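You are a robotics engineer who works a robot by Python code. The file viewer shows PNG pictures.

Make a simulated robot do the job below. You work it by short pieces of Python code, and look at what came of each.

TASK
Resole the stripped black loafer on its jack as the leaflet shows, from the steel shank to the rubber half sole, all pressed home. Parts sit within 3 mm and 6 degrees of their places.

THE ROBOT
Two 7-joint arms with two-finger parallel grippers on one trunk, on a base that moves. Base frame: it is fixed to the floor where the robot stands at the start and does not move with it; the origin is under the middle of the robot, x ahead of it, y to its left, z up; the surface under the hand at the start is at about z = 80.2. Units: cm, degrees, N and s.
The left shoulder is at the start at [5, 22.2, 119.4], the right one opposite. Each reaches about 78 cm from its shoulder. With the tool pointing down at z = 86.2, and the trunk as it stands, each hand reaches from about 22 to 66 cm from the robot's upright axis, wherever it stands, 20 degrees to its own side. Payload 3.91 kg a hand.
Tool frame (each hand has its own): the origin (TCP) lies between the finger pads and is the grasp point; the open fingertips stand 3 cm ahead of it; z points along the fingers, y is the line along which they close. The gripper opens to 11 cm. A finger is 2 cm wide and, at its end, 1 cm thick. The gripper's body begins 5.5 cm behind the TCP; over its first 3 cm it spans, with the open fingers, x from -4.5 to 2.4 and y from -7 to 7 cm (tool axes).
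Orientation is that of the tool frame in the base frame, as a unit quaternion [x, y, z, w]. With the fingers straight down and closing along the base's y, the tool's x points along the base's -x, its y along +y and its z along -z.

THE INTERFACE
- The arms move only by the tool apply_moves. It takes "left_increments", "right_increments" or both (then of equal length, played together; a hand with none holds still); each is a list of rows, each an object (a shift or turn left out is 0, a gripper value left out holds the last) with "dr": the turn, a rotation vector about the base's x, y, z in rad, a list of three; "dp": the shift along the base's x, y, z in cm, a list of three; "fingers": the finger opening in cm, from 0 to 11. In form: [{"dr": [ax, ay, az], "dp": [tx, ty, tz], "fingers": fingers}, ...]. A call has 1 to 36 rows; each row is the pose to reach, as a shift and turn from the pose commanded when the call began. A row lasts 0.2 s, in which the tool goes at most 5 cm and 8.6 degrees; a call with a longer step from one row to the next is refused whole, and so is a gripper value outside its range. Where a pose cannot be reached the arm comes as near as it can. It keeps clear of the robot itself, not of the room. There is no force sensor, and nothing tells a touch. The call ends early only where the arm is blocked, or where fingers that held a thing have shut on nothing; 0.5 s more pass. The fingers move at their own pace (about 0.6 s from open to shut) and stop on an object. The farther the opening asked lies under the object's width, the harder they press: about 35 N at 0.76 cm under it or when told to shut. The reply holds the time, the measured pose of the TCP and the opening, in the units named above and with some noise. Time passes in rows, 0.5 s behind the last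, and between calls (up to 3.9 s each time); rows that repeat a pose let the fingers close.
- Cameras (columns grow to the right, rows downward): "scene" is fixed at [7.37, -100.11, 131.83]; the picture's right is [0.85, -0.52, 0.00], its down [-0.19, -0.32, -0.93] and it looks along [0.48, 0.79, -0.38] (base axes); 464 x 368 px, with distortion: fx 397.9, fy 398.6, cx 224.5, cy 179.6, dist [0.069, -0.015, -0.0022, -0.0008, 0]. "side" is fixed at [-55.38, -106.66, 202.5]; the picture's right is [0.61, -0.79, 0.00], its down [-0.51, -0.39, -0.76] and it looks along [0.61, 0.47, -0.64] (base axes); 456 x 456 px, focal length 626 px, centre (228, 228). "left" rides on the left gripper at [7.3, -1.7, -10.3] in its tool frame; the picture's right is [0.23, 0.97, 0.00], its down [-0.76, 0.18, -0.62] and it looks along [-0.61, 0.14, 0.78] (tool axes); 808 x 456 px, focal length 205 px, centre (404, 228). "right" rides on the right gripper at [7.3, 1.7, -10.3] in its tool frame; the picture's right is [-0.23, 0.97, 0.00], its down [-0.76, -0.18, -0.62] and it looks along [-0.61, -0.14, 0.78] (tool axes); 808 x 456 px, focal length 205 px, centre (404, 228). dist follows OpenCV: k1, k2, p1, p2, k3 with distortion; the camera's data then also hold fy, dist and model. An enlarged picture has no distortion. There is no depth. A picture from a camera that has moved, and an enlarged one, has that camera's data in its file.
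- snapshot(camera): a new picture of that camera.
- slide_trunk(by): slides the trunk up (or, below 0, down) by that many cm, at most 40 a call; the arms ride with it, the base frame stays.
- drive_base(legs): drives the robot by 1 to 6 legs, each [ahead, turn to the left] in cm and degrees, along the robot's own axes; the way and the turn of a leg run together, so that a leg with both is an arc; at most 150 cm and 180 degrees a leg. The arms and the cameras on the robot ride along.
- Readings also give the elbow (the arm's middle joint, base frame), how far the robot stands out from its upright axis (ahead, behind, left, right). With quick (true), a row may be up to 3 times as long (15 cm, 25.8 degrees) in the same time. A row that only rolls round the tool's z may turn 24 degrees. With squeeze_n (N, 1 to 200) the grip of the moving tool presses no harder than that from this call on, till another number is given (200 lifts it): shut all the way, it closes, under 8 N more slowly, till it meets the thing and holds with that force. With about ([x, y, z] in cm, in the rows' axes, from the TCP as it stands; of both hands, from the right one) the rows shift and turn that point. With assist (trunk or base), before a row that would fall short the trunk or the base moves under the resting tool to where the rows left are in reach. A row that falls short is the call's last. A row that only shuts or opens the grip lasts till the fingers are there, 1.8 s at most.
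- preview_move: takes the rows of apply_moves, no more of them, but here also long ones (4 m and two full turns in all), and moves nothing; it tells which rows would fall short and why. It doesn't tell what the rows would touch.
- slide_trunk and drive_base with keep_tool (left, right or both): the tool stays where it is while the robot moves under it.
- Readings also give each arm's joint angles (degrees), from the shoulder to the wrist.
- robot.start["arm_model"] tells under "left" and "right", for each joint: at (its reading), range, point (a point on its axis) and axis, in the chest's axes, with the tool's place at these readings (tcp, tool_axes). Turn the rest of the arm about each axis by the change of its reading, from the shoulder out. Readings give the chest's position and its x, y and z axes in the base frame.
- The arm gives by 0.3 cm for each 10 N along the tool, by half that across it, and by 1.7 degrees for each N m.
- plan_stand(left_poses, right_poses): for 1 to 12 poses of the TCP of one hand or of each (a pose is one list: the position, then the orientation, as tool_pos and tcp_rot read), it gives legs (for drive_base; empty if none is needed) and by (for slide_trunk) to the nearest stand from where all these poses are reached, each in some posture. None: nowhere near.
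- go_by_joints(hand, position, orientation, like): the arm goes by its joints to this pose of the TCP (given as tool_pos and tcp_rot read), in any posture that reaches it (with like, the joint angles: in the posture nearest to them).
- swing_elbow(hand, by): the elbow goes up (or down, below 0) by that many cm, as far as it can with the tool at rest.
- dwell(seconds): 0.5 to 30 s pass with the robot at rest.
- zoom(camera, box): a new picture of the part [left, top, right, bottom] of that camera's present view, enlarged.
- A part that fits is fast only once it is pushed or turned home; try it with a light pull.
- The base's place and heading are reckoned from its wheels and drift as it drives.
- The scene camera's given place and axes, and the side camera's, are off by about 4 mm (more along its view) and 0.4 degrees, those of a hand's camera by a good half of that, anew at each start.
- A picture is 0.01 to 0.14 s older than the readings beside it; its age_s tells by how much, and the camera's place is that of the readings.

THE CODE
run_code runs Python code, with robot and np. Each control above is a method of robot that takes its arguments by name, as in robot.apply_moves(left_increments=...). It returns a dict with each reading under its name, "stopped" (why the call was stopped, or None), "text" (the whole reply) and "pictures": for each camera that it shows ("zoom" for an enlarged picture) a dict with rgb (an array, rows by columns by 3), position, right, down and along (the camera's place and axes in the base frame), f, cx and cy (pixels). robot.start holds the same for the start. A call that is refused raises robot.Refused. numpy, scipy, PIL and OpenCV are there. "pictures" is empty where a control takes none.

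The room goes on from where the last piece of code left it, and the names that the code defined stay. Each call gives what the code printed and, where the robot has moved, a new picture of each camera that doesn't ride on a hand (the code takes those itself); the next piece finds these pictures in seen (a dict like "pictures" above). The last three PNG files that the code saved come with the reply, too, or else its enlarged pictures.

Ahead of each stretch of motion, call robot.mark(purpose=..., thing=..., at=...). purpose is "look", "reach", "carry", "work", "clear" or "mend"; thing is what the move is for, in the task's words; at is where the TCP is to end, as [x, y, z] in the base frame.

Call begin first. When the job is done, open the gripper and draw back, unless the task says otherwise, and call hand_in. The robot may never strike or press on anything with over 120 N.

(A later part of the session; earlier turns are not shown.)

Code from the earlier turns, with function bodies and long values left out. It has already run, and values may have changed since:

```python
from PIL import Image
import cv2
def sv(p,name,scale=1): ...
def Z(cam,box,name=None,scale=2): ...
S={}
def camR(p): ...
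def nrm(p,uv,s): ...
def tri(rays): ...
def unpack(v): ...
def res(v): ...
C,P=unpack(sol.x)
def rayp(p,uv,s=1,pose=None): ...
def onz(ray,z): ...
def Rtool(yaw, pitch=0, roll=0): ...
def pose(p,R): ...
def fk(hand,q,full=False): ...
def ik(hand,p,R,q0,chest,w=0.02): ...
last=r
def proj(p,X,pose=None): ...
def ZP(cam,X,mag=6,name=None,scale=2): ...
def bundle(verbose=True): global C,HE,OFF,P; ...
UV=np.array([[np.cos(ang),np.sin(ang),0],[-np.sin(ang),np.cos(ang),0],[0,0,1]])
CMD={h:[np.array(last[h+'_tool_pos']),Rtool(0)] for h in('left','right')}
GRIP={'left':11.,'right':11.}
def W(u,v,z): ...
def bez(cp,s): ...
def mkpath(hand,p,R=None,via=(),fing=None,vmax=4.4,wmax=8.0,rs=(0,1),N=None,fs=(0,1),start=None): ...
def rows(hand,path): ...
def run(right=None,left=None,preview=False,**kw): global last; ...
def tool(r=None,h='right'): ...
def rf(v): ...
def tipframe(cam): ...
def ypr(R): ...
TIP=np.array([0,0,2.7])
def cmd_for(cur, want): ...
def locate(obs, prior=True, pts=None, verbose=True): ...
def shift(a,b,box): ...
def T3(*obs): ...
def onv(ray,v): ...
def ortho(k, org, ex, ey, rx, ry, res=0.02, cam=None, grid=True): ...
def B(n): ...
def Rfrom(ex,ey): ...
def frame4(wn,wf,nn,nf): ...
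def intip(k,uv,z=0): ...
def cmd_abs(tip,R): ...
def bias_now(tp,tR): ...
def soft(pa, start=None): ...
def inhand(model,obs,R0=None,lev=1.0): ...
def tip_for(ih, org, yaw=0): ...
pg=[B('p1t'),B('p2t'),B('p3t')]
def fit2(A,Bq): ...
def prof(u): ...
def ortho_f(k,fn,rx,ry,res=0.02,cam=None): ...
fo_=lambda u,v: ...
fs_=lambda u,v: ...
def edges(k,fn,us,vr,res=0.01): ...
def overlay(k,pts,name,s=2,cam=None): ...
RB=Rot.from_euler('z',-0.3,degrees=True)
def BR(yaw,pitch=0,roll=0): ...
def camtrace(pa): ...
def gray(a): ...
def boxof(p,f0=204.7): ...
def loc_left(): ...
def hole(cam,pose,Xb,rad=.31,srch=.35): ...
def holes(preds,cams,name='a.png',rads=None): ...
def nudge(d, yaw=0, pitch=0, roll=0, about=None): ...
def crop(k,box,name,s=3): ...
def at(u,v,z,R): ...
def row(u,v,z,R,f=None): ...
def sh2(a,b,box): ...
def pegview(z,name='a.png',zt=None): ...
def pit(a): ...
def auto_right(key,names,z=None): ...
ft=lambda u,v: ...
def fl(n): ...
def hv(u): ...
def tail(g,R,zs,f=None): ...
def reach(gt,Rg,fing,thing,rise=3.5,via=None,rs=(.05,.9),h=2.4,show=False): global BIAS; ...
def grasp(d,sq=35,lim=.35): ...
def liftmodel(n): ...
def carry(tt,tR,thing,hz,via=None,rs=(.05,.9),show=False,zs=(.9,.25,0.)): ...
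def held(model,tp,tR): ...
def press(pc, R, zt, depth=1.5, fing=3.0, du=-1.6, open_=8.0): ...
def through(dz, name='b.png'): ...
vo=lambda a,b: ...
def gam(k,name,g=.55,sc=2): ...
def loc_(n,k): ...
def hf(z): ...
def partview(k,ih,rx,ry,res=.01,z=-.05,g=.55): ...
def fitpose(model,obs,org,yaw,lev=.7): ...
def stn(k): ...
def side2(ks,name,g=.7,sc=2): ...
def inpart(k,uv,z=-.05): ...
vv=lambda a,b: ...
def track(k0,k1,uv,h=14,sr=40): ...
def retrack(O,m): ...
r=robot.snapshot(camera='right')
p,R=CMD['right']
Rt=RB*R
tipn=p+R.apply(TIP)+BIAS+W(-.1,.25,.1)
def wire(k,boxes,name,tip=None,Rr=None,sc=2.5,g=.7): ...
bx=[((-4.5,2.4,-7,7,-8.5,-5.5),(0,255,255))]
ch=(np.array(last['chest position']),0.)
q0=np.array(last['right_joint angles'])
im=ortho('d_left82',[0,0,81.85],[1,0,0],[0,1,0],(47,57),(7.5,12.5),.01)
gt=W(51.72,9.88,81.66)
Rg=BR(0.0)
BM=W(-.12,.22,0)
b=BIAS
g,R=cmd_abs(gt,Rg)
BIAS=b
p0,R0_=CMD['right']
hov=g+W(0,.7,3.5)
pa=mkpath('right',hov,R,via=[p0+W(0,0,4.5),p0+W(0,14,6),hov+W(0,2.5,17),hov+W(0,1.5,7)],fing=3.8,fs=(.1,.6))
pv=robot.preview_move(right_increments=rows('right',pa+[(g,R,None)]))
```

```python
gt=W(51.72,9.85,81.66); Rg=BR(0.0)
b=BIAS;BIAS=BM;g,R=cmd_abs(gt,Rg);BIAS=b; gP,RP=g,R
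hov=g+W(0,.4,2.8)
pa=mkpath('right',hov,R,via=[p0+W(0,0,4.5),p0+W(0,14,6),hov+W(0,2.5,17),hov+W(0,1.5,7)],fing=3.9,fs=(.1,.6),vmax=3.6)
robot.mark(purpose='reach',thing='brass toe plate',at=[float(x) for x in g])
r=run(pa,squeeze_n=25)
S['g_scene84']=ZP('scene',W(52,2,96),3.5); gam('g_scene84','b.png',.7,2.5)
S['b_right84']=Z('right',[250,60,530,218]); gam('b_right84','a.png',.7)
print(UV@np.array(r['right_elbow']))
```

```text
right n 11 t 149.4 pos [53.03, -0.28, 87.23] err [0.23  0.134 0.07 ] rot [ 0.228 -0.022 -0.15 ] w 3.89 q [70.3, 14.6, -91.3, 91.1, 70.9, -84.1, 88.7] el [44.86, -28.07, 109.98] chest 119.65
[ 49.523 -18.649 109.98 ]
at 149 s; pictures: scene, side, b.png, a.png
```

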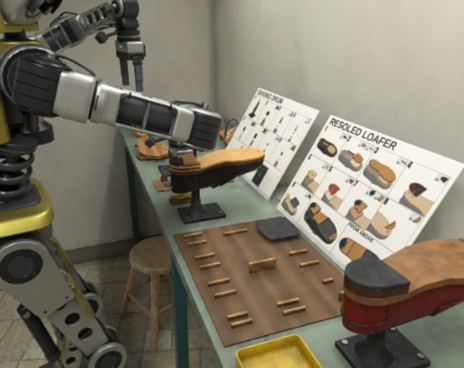

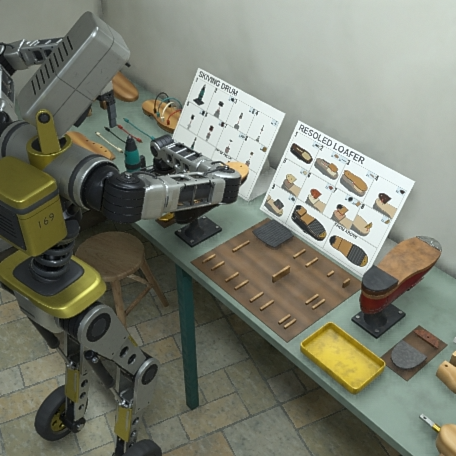

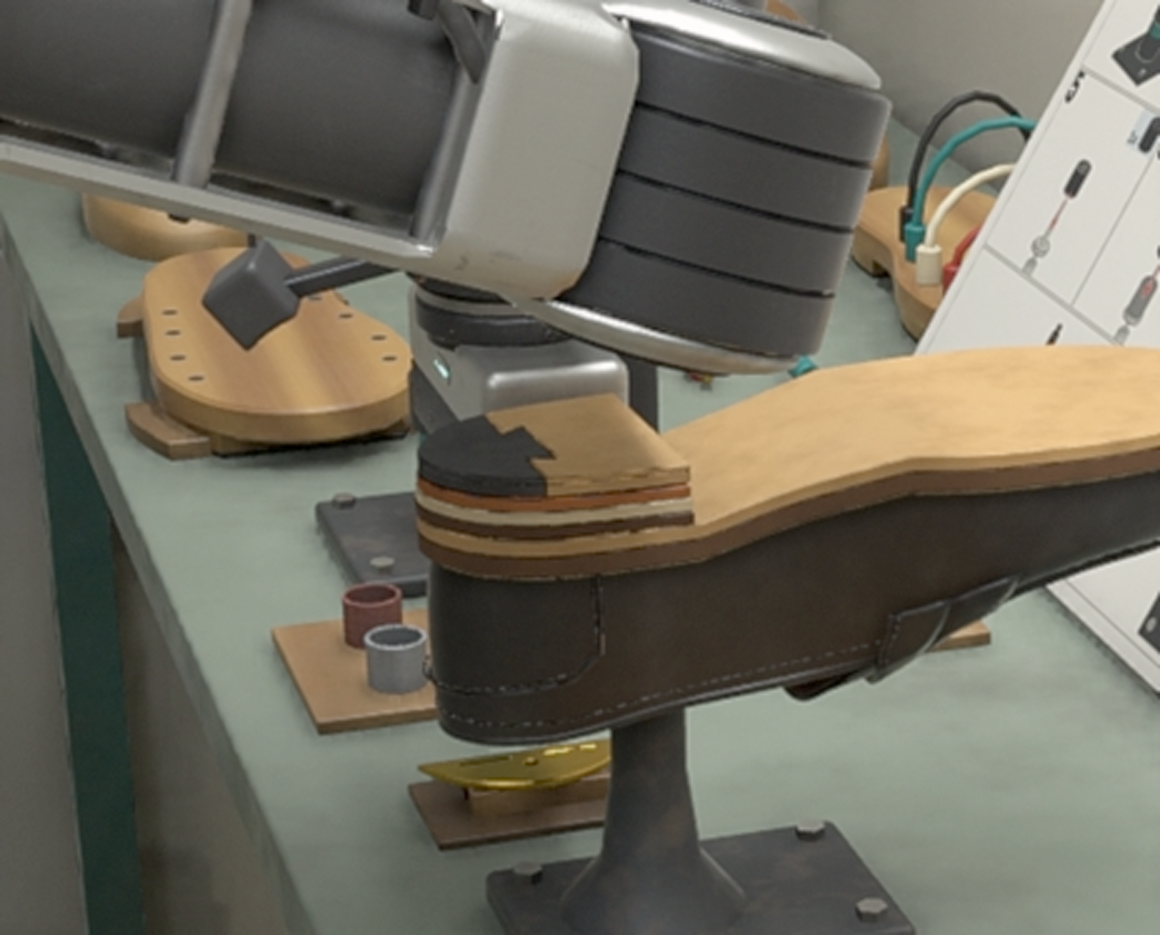

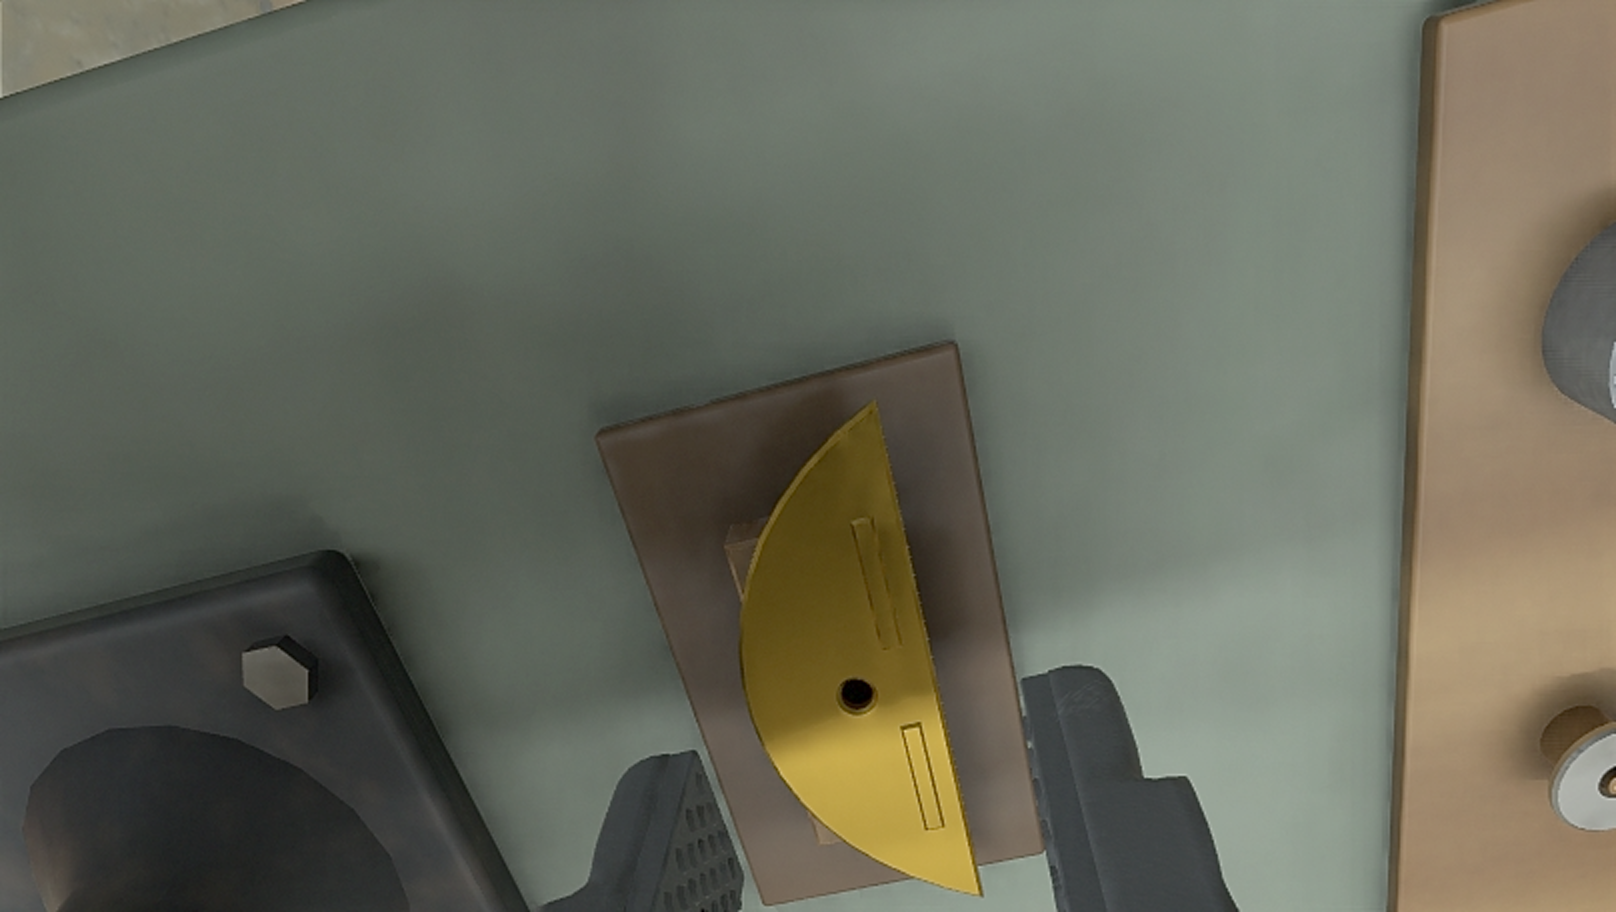

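```python
PM=dict(h=np.zeros(3),n=np.array([-1.15,-3.66,-.03]),f=np.array([-1.15,3.83,-.03]))
S['b_right85']=Z('right',[300,120,500,233]); gam('b_right85','a.png',.7)
S['g_scene85']=ZP('scene',W(51.3,10,81.7),14); gam('g_scene85','b.png',.7,2.5)
ih=inhand(PM,{'b_right84':dict(h=(857,695.5),n=(876,406),f=(983,896))},R0=Rtool(90,0).inv(),lev=.25)
cam=locate({'b_right84':dict(tp_h=(857,695.5),tp_n=(876,406),tp_f=(983,896))}); tp,tR=tipframe(cam); print(UV@tp,ypr(tR)); bias_now(tp,tR)
print(UV@(tool()[0]+tool()[1].apply(TIP)))
```

```text
tip in part [-0.272  0.035  2.521] rot [ 0.039  0.018 -0.342] res {'h': 0.8, 'n': 0.3, 'f': 0.4}
loc d [-0.106  0.081  0.025] [0.008 0.017 0.057] res {'tp_h': 1.0, 'tp_n': 0.8, 'tp_f': 0.3}
[51.779 10.257 84.416] [-11.073  -0.121   0.17 ]
bias [-0.061  0.227 -0.044] [0.169 0.122 0.026]
[52.038 10.218 84.53 ]
at 149 s; pictures: a.png, b.png
```

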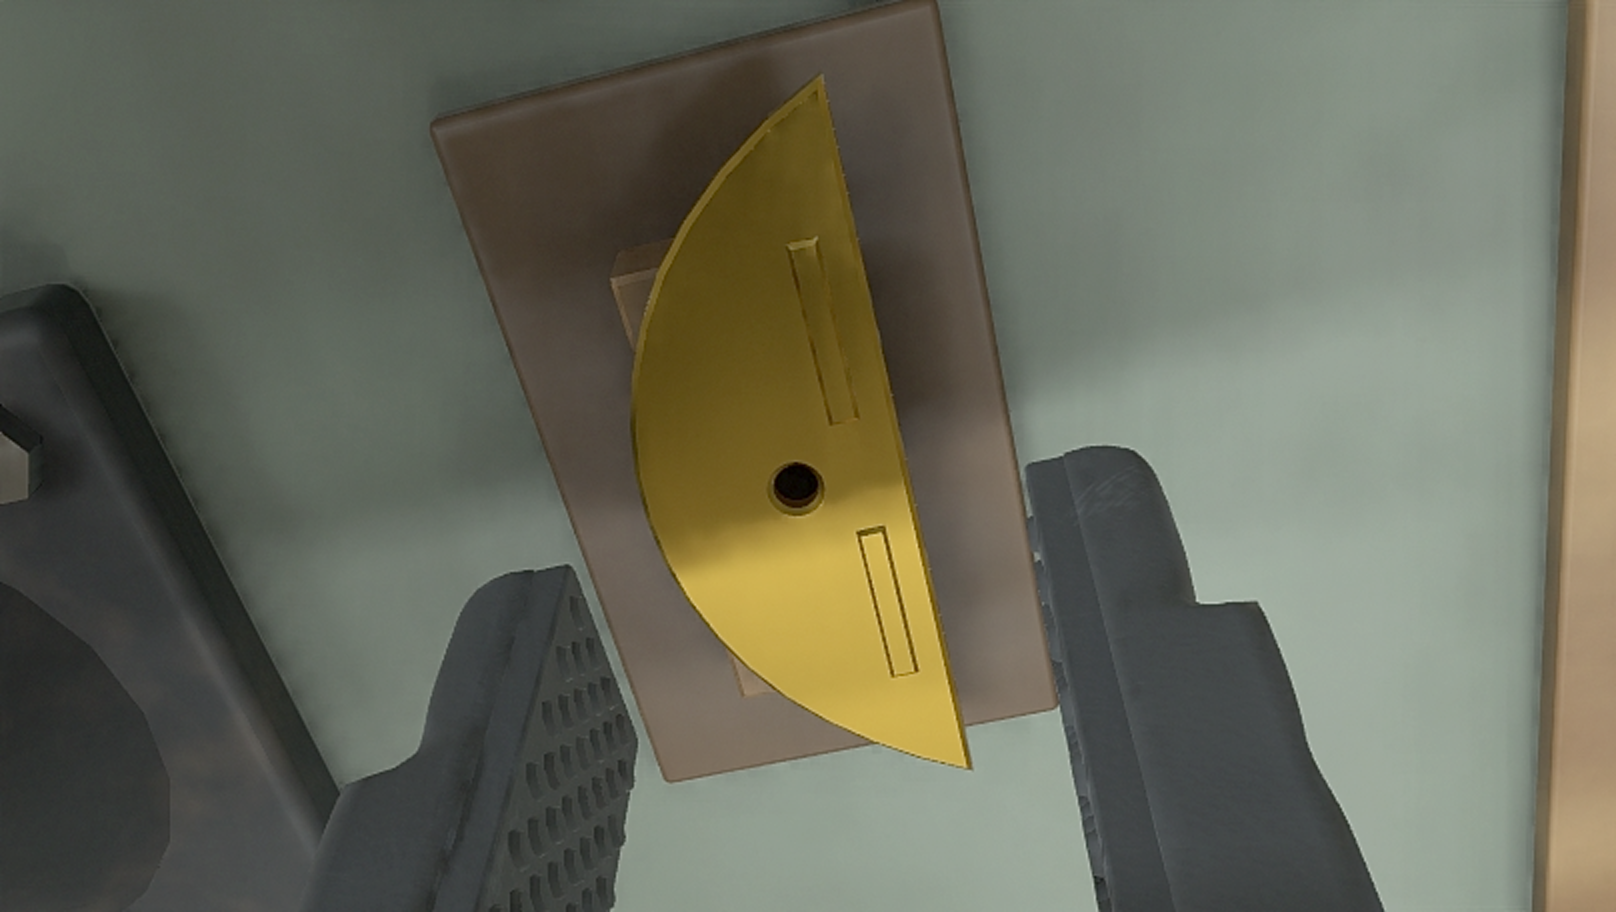

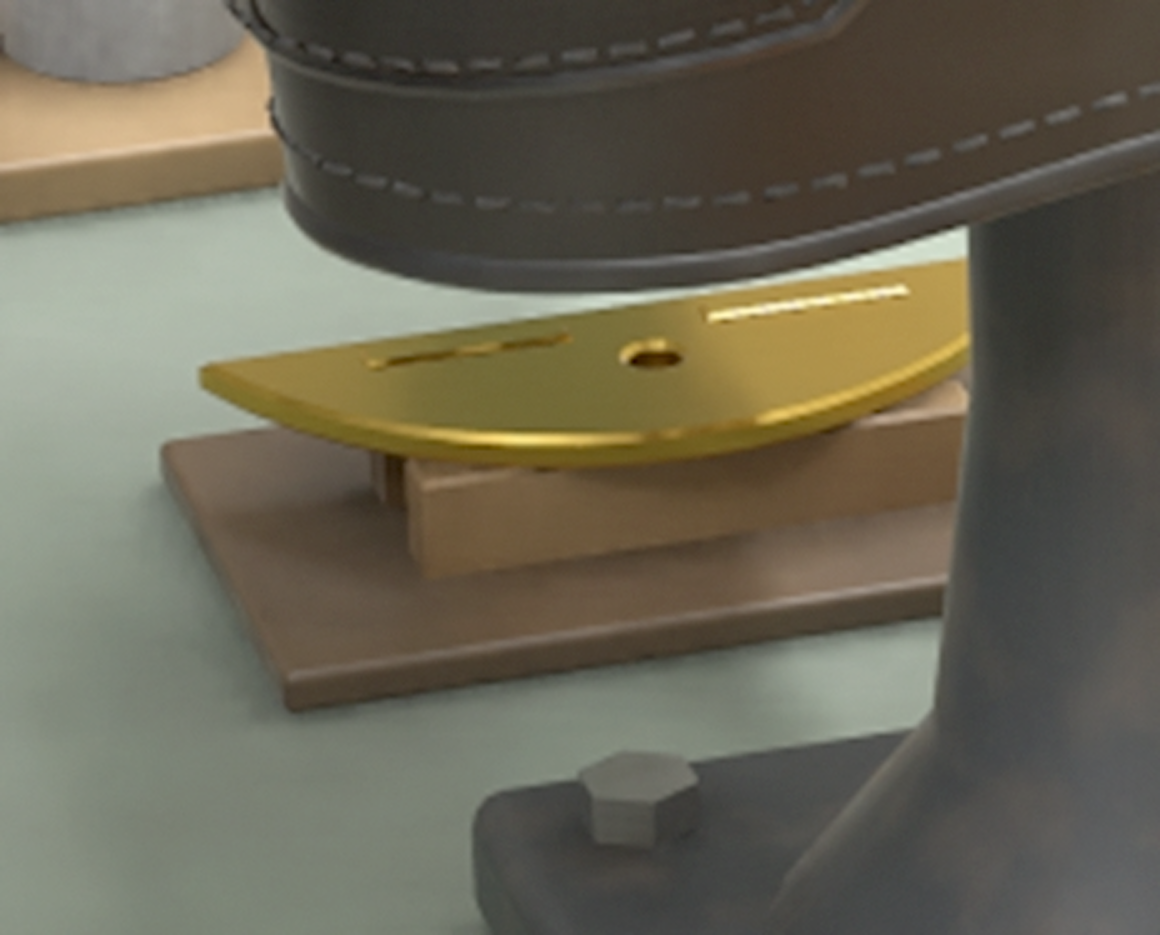

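```python
p,R=nudge([-.02,-.45,-2.72],yaw=-.2); p0=CMD['right'][0]
r=run([(p+W(0,.2,1.7),R,None),(p+W(0,.03,.7),R,None),(p+W(0,0,.2),R,None),(p,R,None)])
PBX=[300,115,500,250]
S['b_right86']=Z('right',PBX); gam('b_right86','a.png',.7)
S['g_scene86']=ZP('scene',W(51.3,10,81.7),14); gam('g_scene86','b.png',.7,2.5)
```

```text
right n 4 t 150.6 pos [52.69, -0.85, 84.39] err [-0.001  0.002 -0.05 ] rot [-0.103  0.125 -0.406] w 3.89 q [67.6, 14.9, -92.7, 89.5, 68.4, -81.6, 88.2] el [44.67, -28.0, 107.9] chest 119.65
at 151 s; pictures: scene, side, a.png, b.png
```

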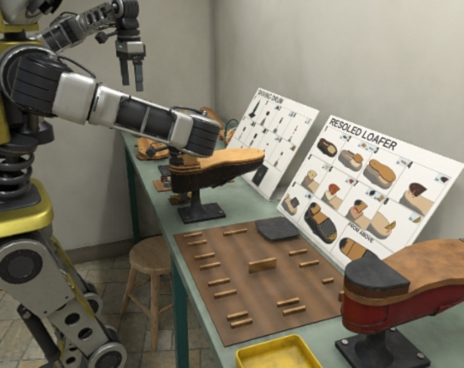

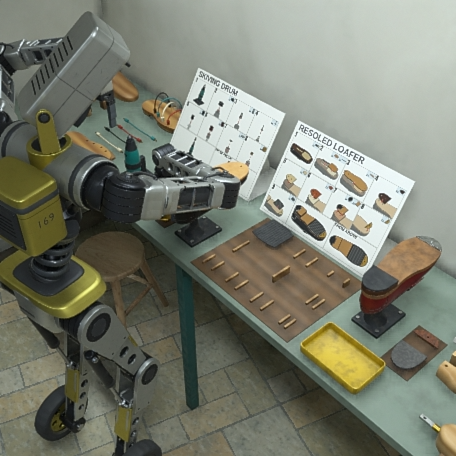

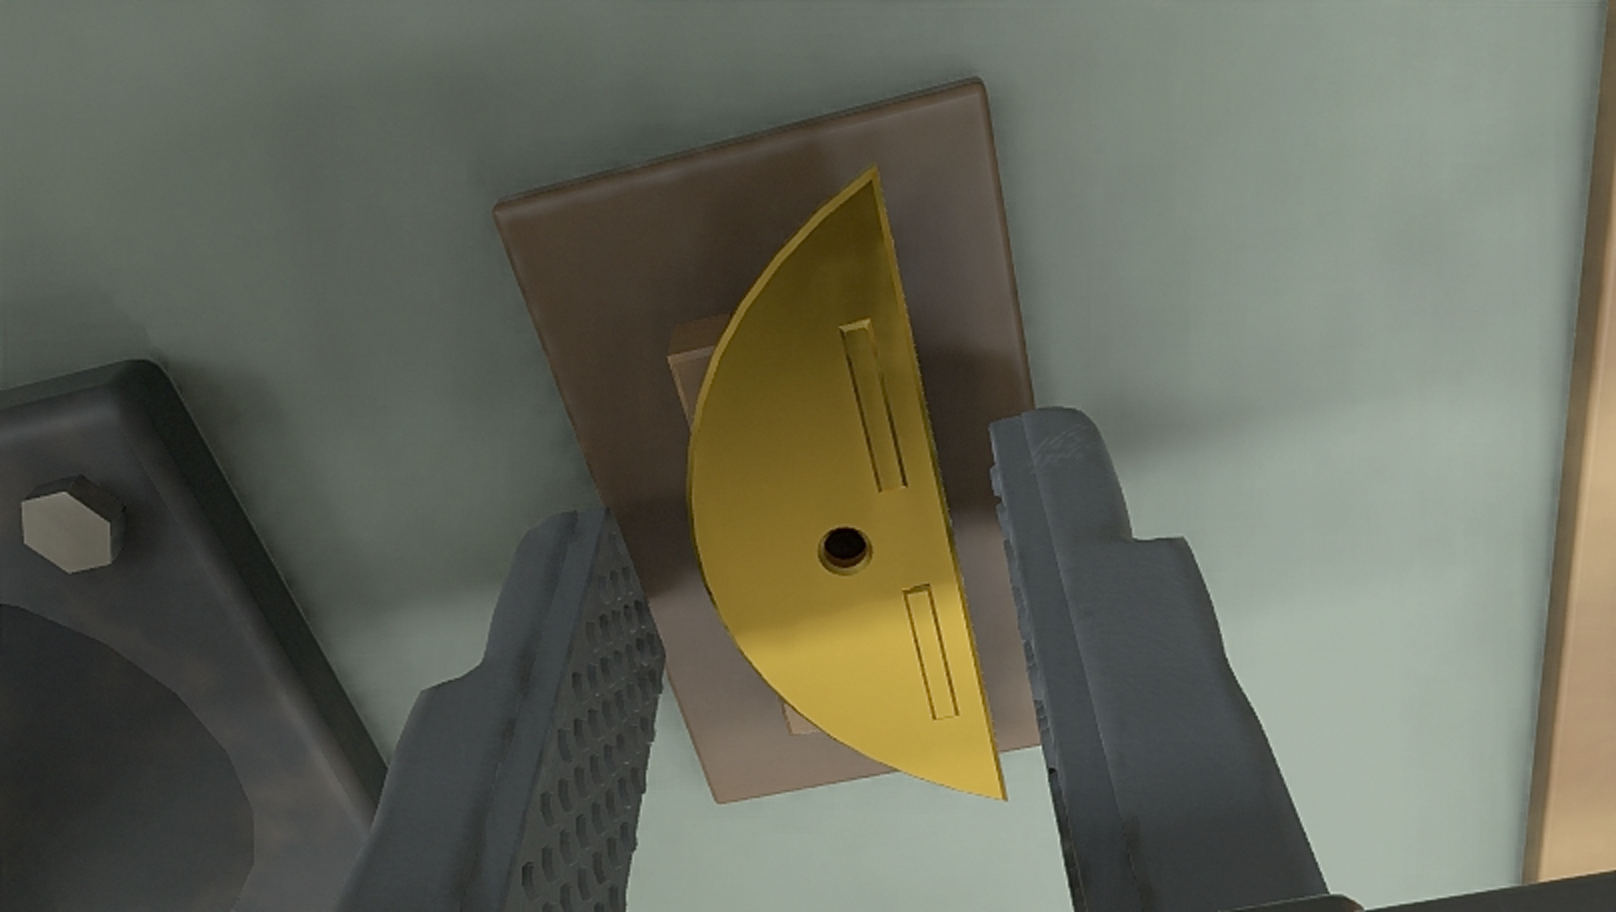

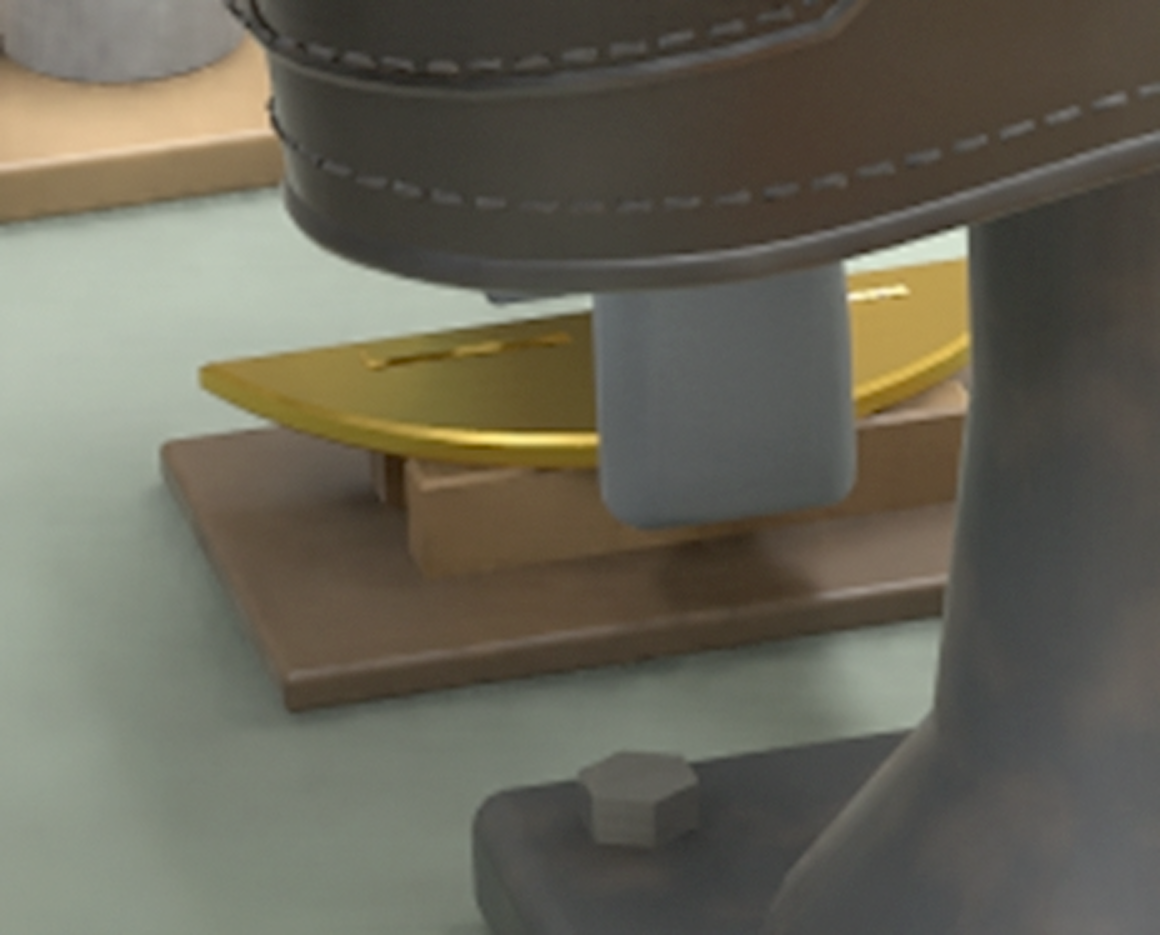

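```python
ih=inhand(PM,{'b_right86':dict(h=(846,550.5),n=(877,173),f=(1008,801))},R0=Rtool(90,0).inv(),lev=.25)
Image.fromarray(partview('b_right86',ih,(-2.5,3),(-4.2,4.2),z=-.03,g=.7)).save('b.png')
t=ih[1].inv().apply(-ih[0]); d=W(-t[1],t[0]-.2,-.23-t[2]); print(UV@d)
if np.abs(UV@d).max()<.09:
    p,R=CMD['right']; r=run([(p,R,0.0)],squeeze_n=25)
elif np.linalg.norm(d)<.3: r=grasp(d,25)
S['b_right87']=Z('right',PBX); gam('b_right87','a.png',.7)
S['g_scene87']=ZP('scene',W(51.3,10,81.7),14); gam('g_scene87','c.png',.7,2.5)
```

```text
tip in part [ 0.286 -0.032 -0.196] rot [0.077 0.03  0.133] res {'h': 1.4, 'n': 0.4, 'f': 0.7}
[ 0.032  0.086 -0.034]
right n 1 t 151.5 pos [52.68, -0.85, 84.37] err [-0.011  0.002 -0.07 ] rot [-0.103  0.125 -0.52 ] w 2.62 q [67.6, 14.9, -92.7, 89.5, 68.3, -81.6, 88.2] el [44.67, -28.0, 107.9] chest 119.65
at 152 s; pictures: scene, side, b.png, a.png, c.png
```

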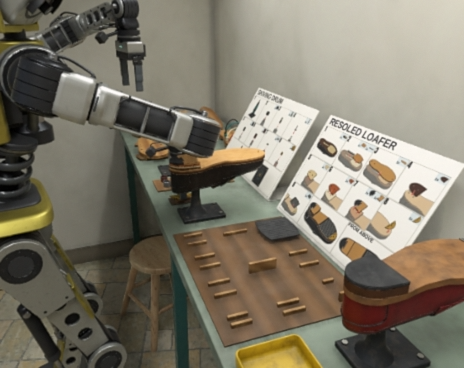

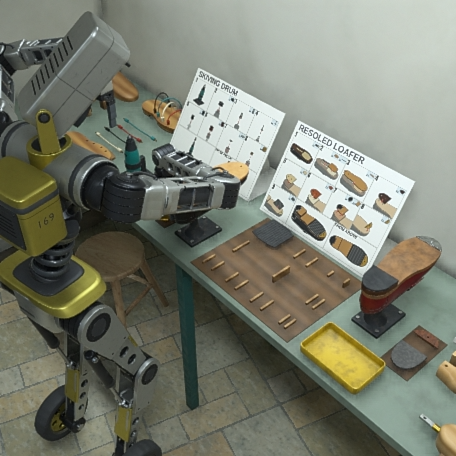

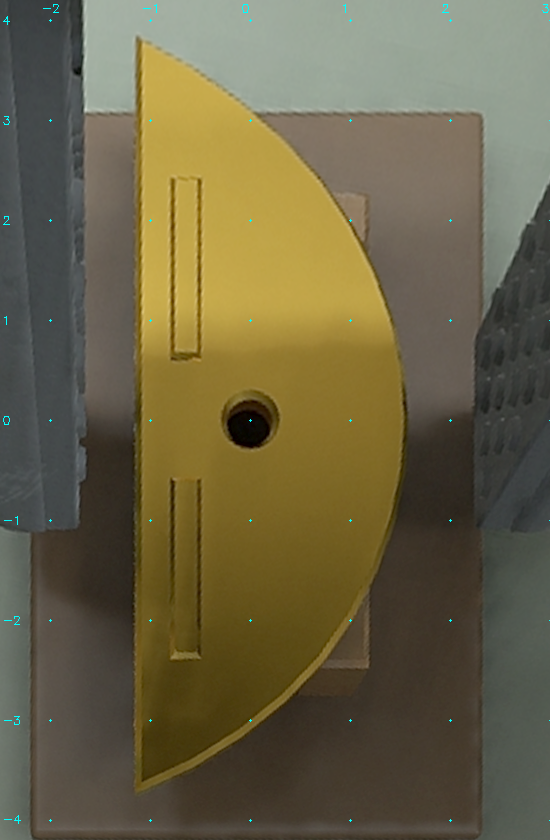

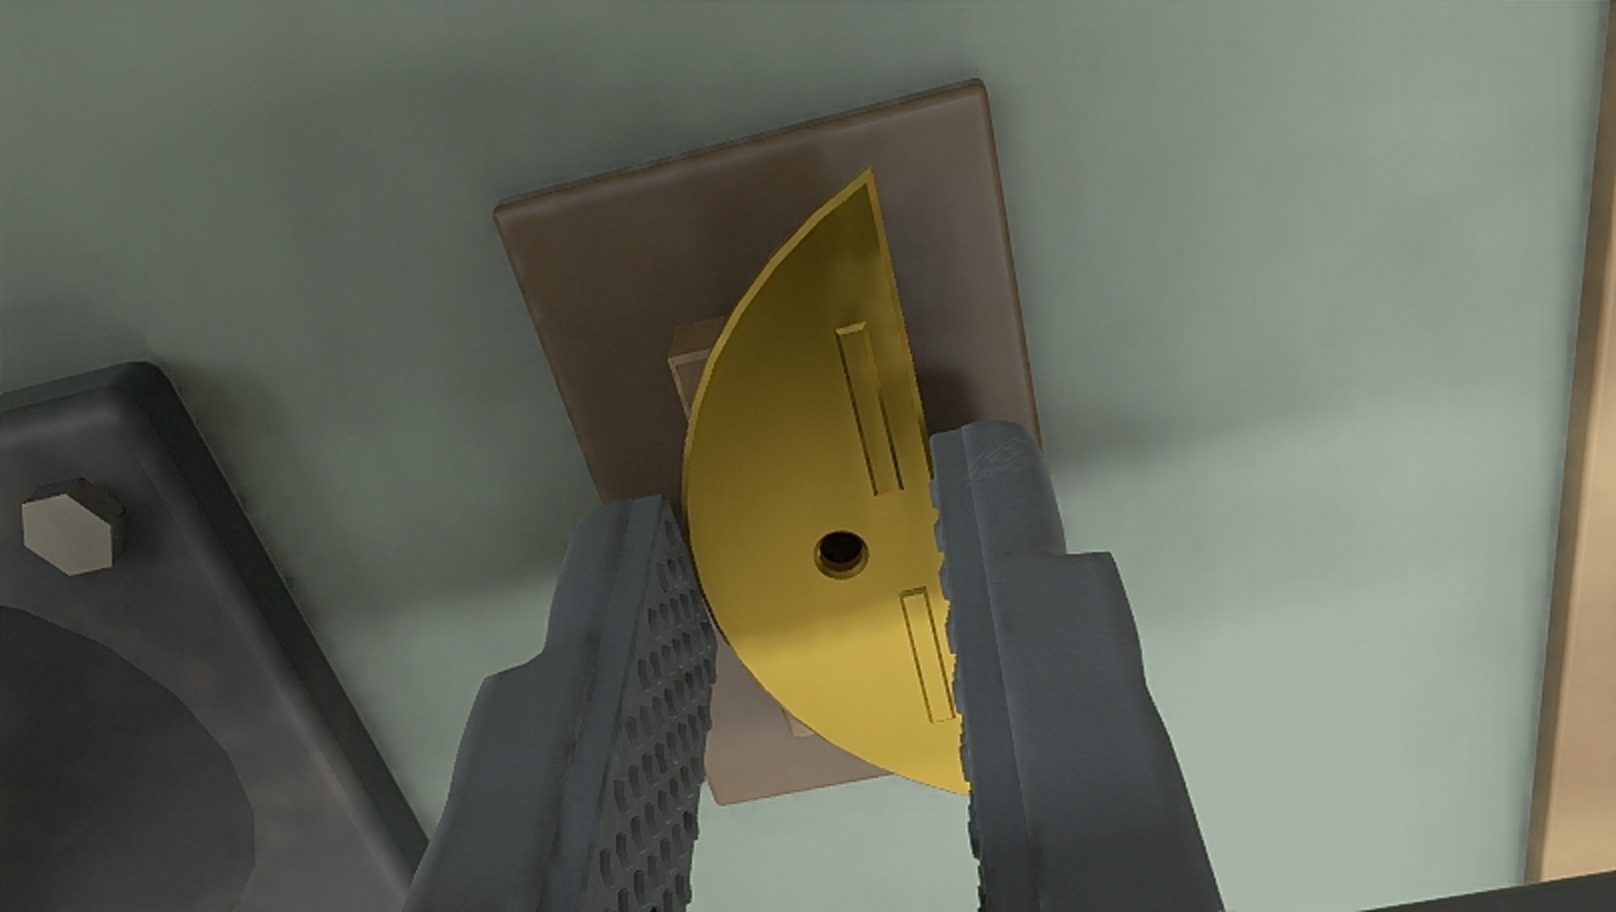

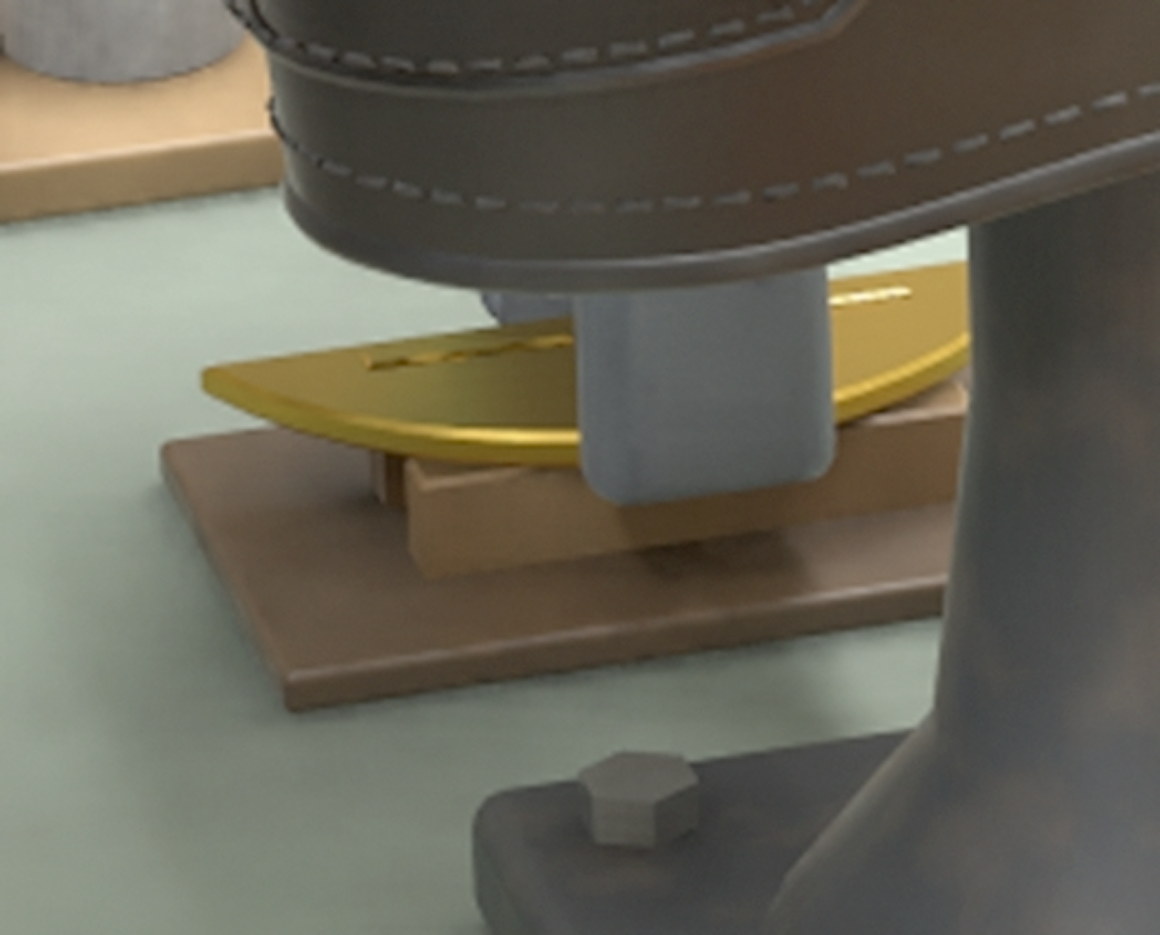

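```python
for n,uv in dict(r1=(840,326),r2=(871,319),r3=(880,493),r4=(907,487),r5=(903,590),r6=(930,585),r7=(934,720)).items(): PM[n]=inpart('b_right86',uv,0.)
O86={'b_right86':dict(h=(846,550.5),n=(877,173),r1=(840,326),r2=(871,319),r3=(880,493),r4=(907,487),r5=(903,590),r7=(934,720))}
ih86=ih
ih=inhand(PM,retrack(O86,{'b_right86':'b_right87'}),R0=Rtool(90,0).inv(),lev=.7)
S['t_scene87']=ZP('scene',W(66.5,-1.3,97.2),6.5); gam('t_scene87','a.png',.8,2.5)
S['t_left87']=ZP('left',W(66.5,-1.3,97.2),6); gam('t_left87','b.png',.8)
S['t_side87']=ZP('side',W(66.5,-1.3,97.2),8); gam('t_side87','c.png',.8)
print([k for k in S if 'left' in k][-25:])
```

```text
tip in part [ 0.238 -0.06  -0.193] rot [0.106 0.097 0.334] res {'h': 0.8, 'n': 0.1, 'r1': 0.3, 'r2': 1.0, 'r3': 0.7, 'r4': 0.4, 'r5': 0.2, 'r7': 0.4}
['a9_left7', 'a10_left7', 'a11_left7', 'a_left15', 'a_left16', 'h_left18', 'a_left23', 'a_left26', 't_left35', 'a_left60', 'a_left61', 'a_left62', 'a_left64', 'a_left66', 'a_left67', 'a_left68', 'a_left69', 'a_left74', 'a_left76', 'a_left77', 'a_left78', 'a_left79', 'd_left82', 'e_left83', 't_left87']
at 152 s; pictures: a.png, b.png, c.png
```

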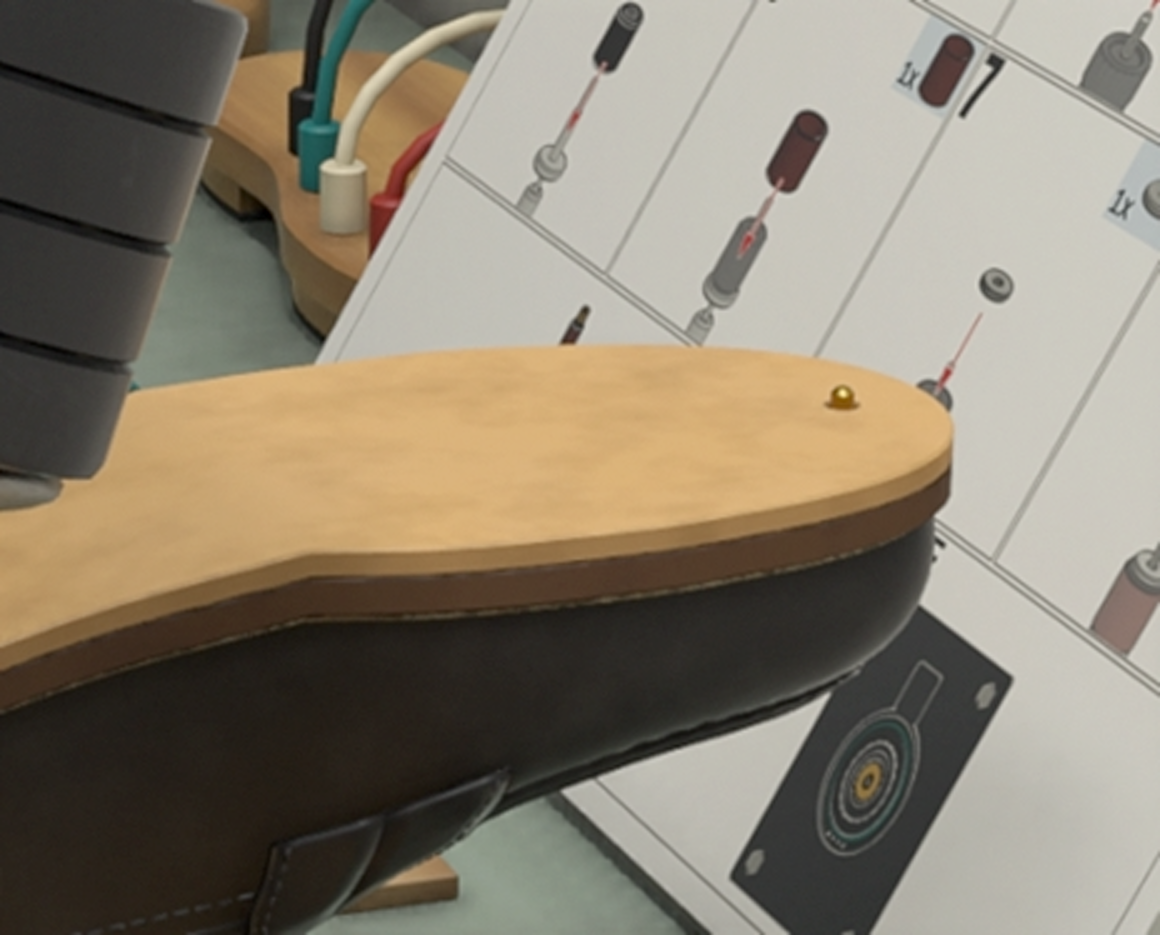

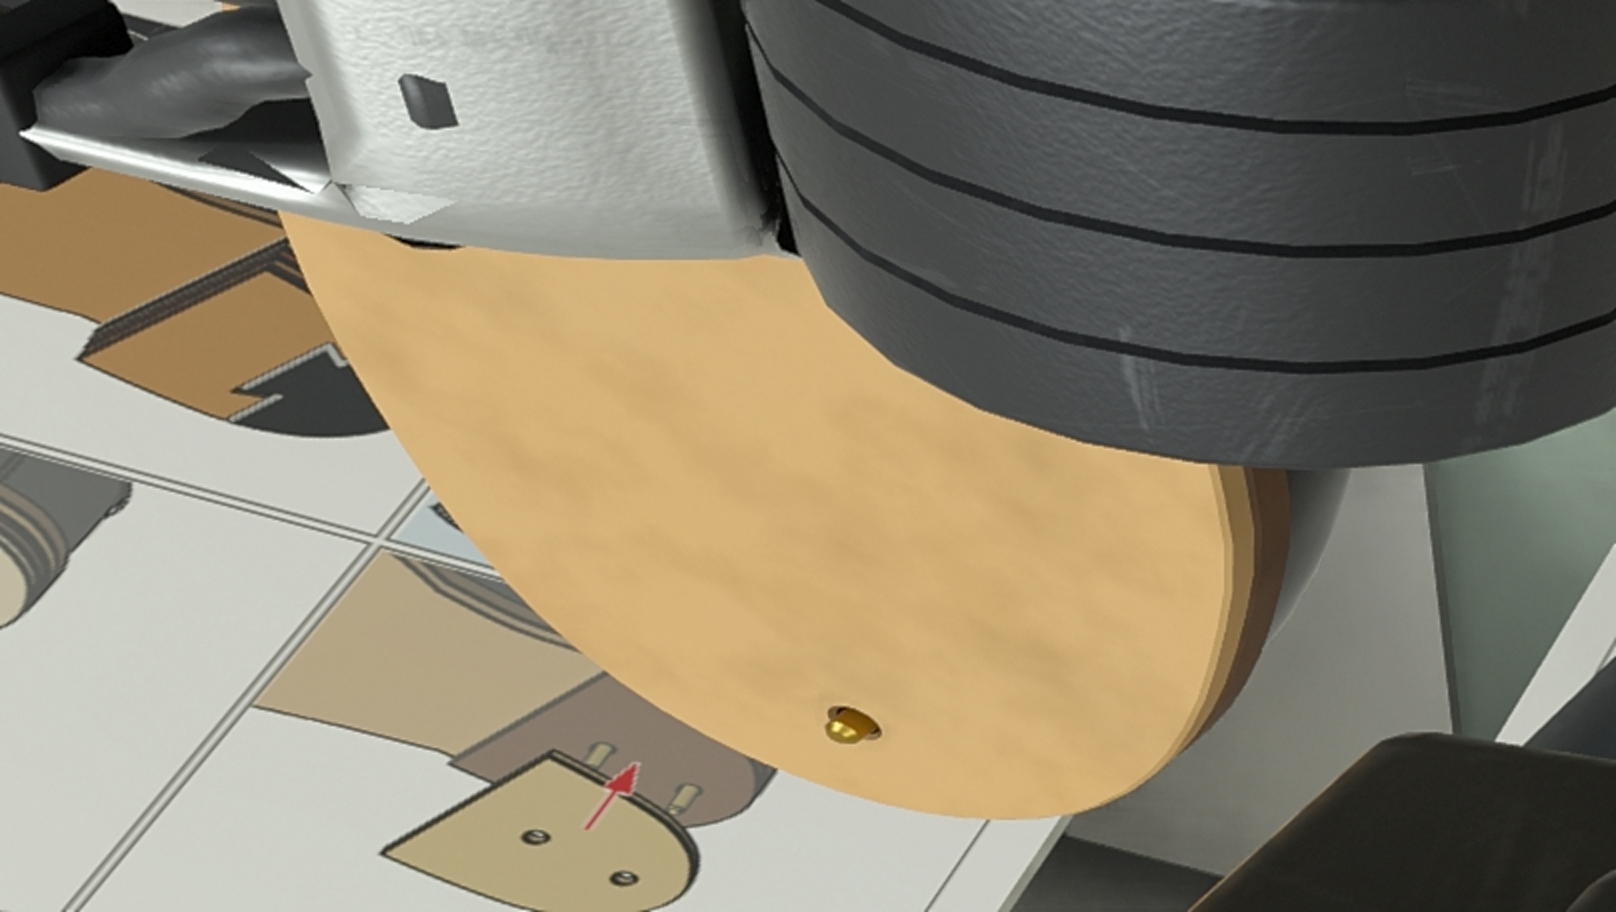

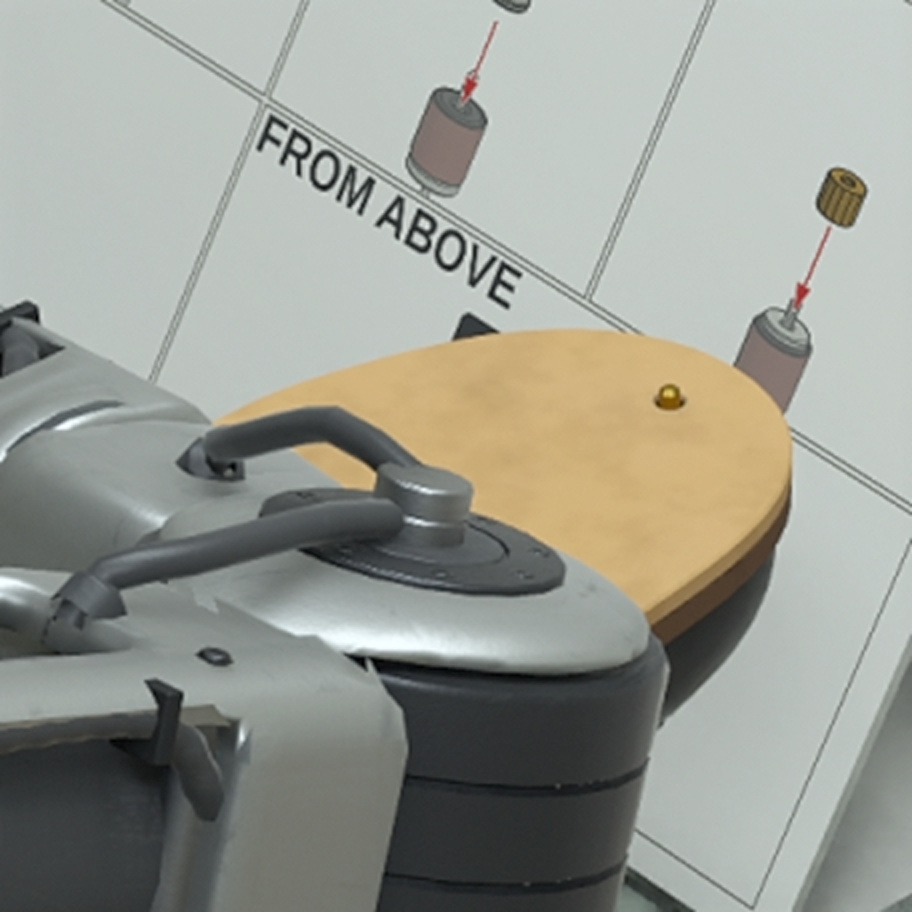

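```python
print('peg top',T3(('t_scene87',(842,389)),('t_side87',(669,389))),pg[2])
print('hole',T3(('t_scene87',(842,403.5)),('t_side87',(669.5,400.5))))
out=[(877,173),(850,186),(820,209),(790,237),(760,273),(733,315),(712,360),(697,408),(688,460),(687,505),(693,550),(706,593),(725,632),(750,668),(783,701),(820,730),(870,760),(920,781),(965,794),(1008,801)]
ih_=ih; ih=ih86; PO=np.array([inpart('b_right86',uv,-.05 if uv[1]>560 else -.17) for uv in out])[:,:2]; ih=ih_
def plan(k,z,ru,rv,res,polys,cam=None,g=.8):
    im=ortho_f(k,lambda u,v:np.c_[u,v,0*u+z],ru,rv,res,cam=cam); im=(255*(im/255.)**g).astype(np.uint8)
    for Q,col in polys:
        for q in Q: cv2.circle(im,(int(round((q[0]-ru[0])/res)),int(round((rv[1]-q[1])/res))),2,col,-1)
    return im
def put(Q,o,yaw): 
    c,s=np.cos(np.radians(yaw)),np.sin(np.radians(yaw)); return Q@np.array([[c,s],[-s,c]])+np.array(o[:2])
try: C['left87']=loc_left()
except Exception as e: print(e)
ims=[plan(k,97.17,(67,73.5),(-6.5,3.6),.0125,[(put(np.vstack([PO,[0,0]]),pg[2],1.9),(255,0,0))]) for k in('t_side87','t_left87','t_scene87')]
Image.fromarray(np.hstack(ims)).save('a.png')
```

```text
peg top (array([71.016, -1.52 , 97.517]), array([0.001, 0.001])) [70.988 -1.563 97.504]
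hole (array([71.022, -1.529, 97.26 ]), array([0.002, 0.002]))
left cam 3 [ 0.008  0.675 -0.963] [-1.317 -0.102  0.085] max res 2.0
at 152 s; pictures: a.png
```

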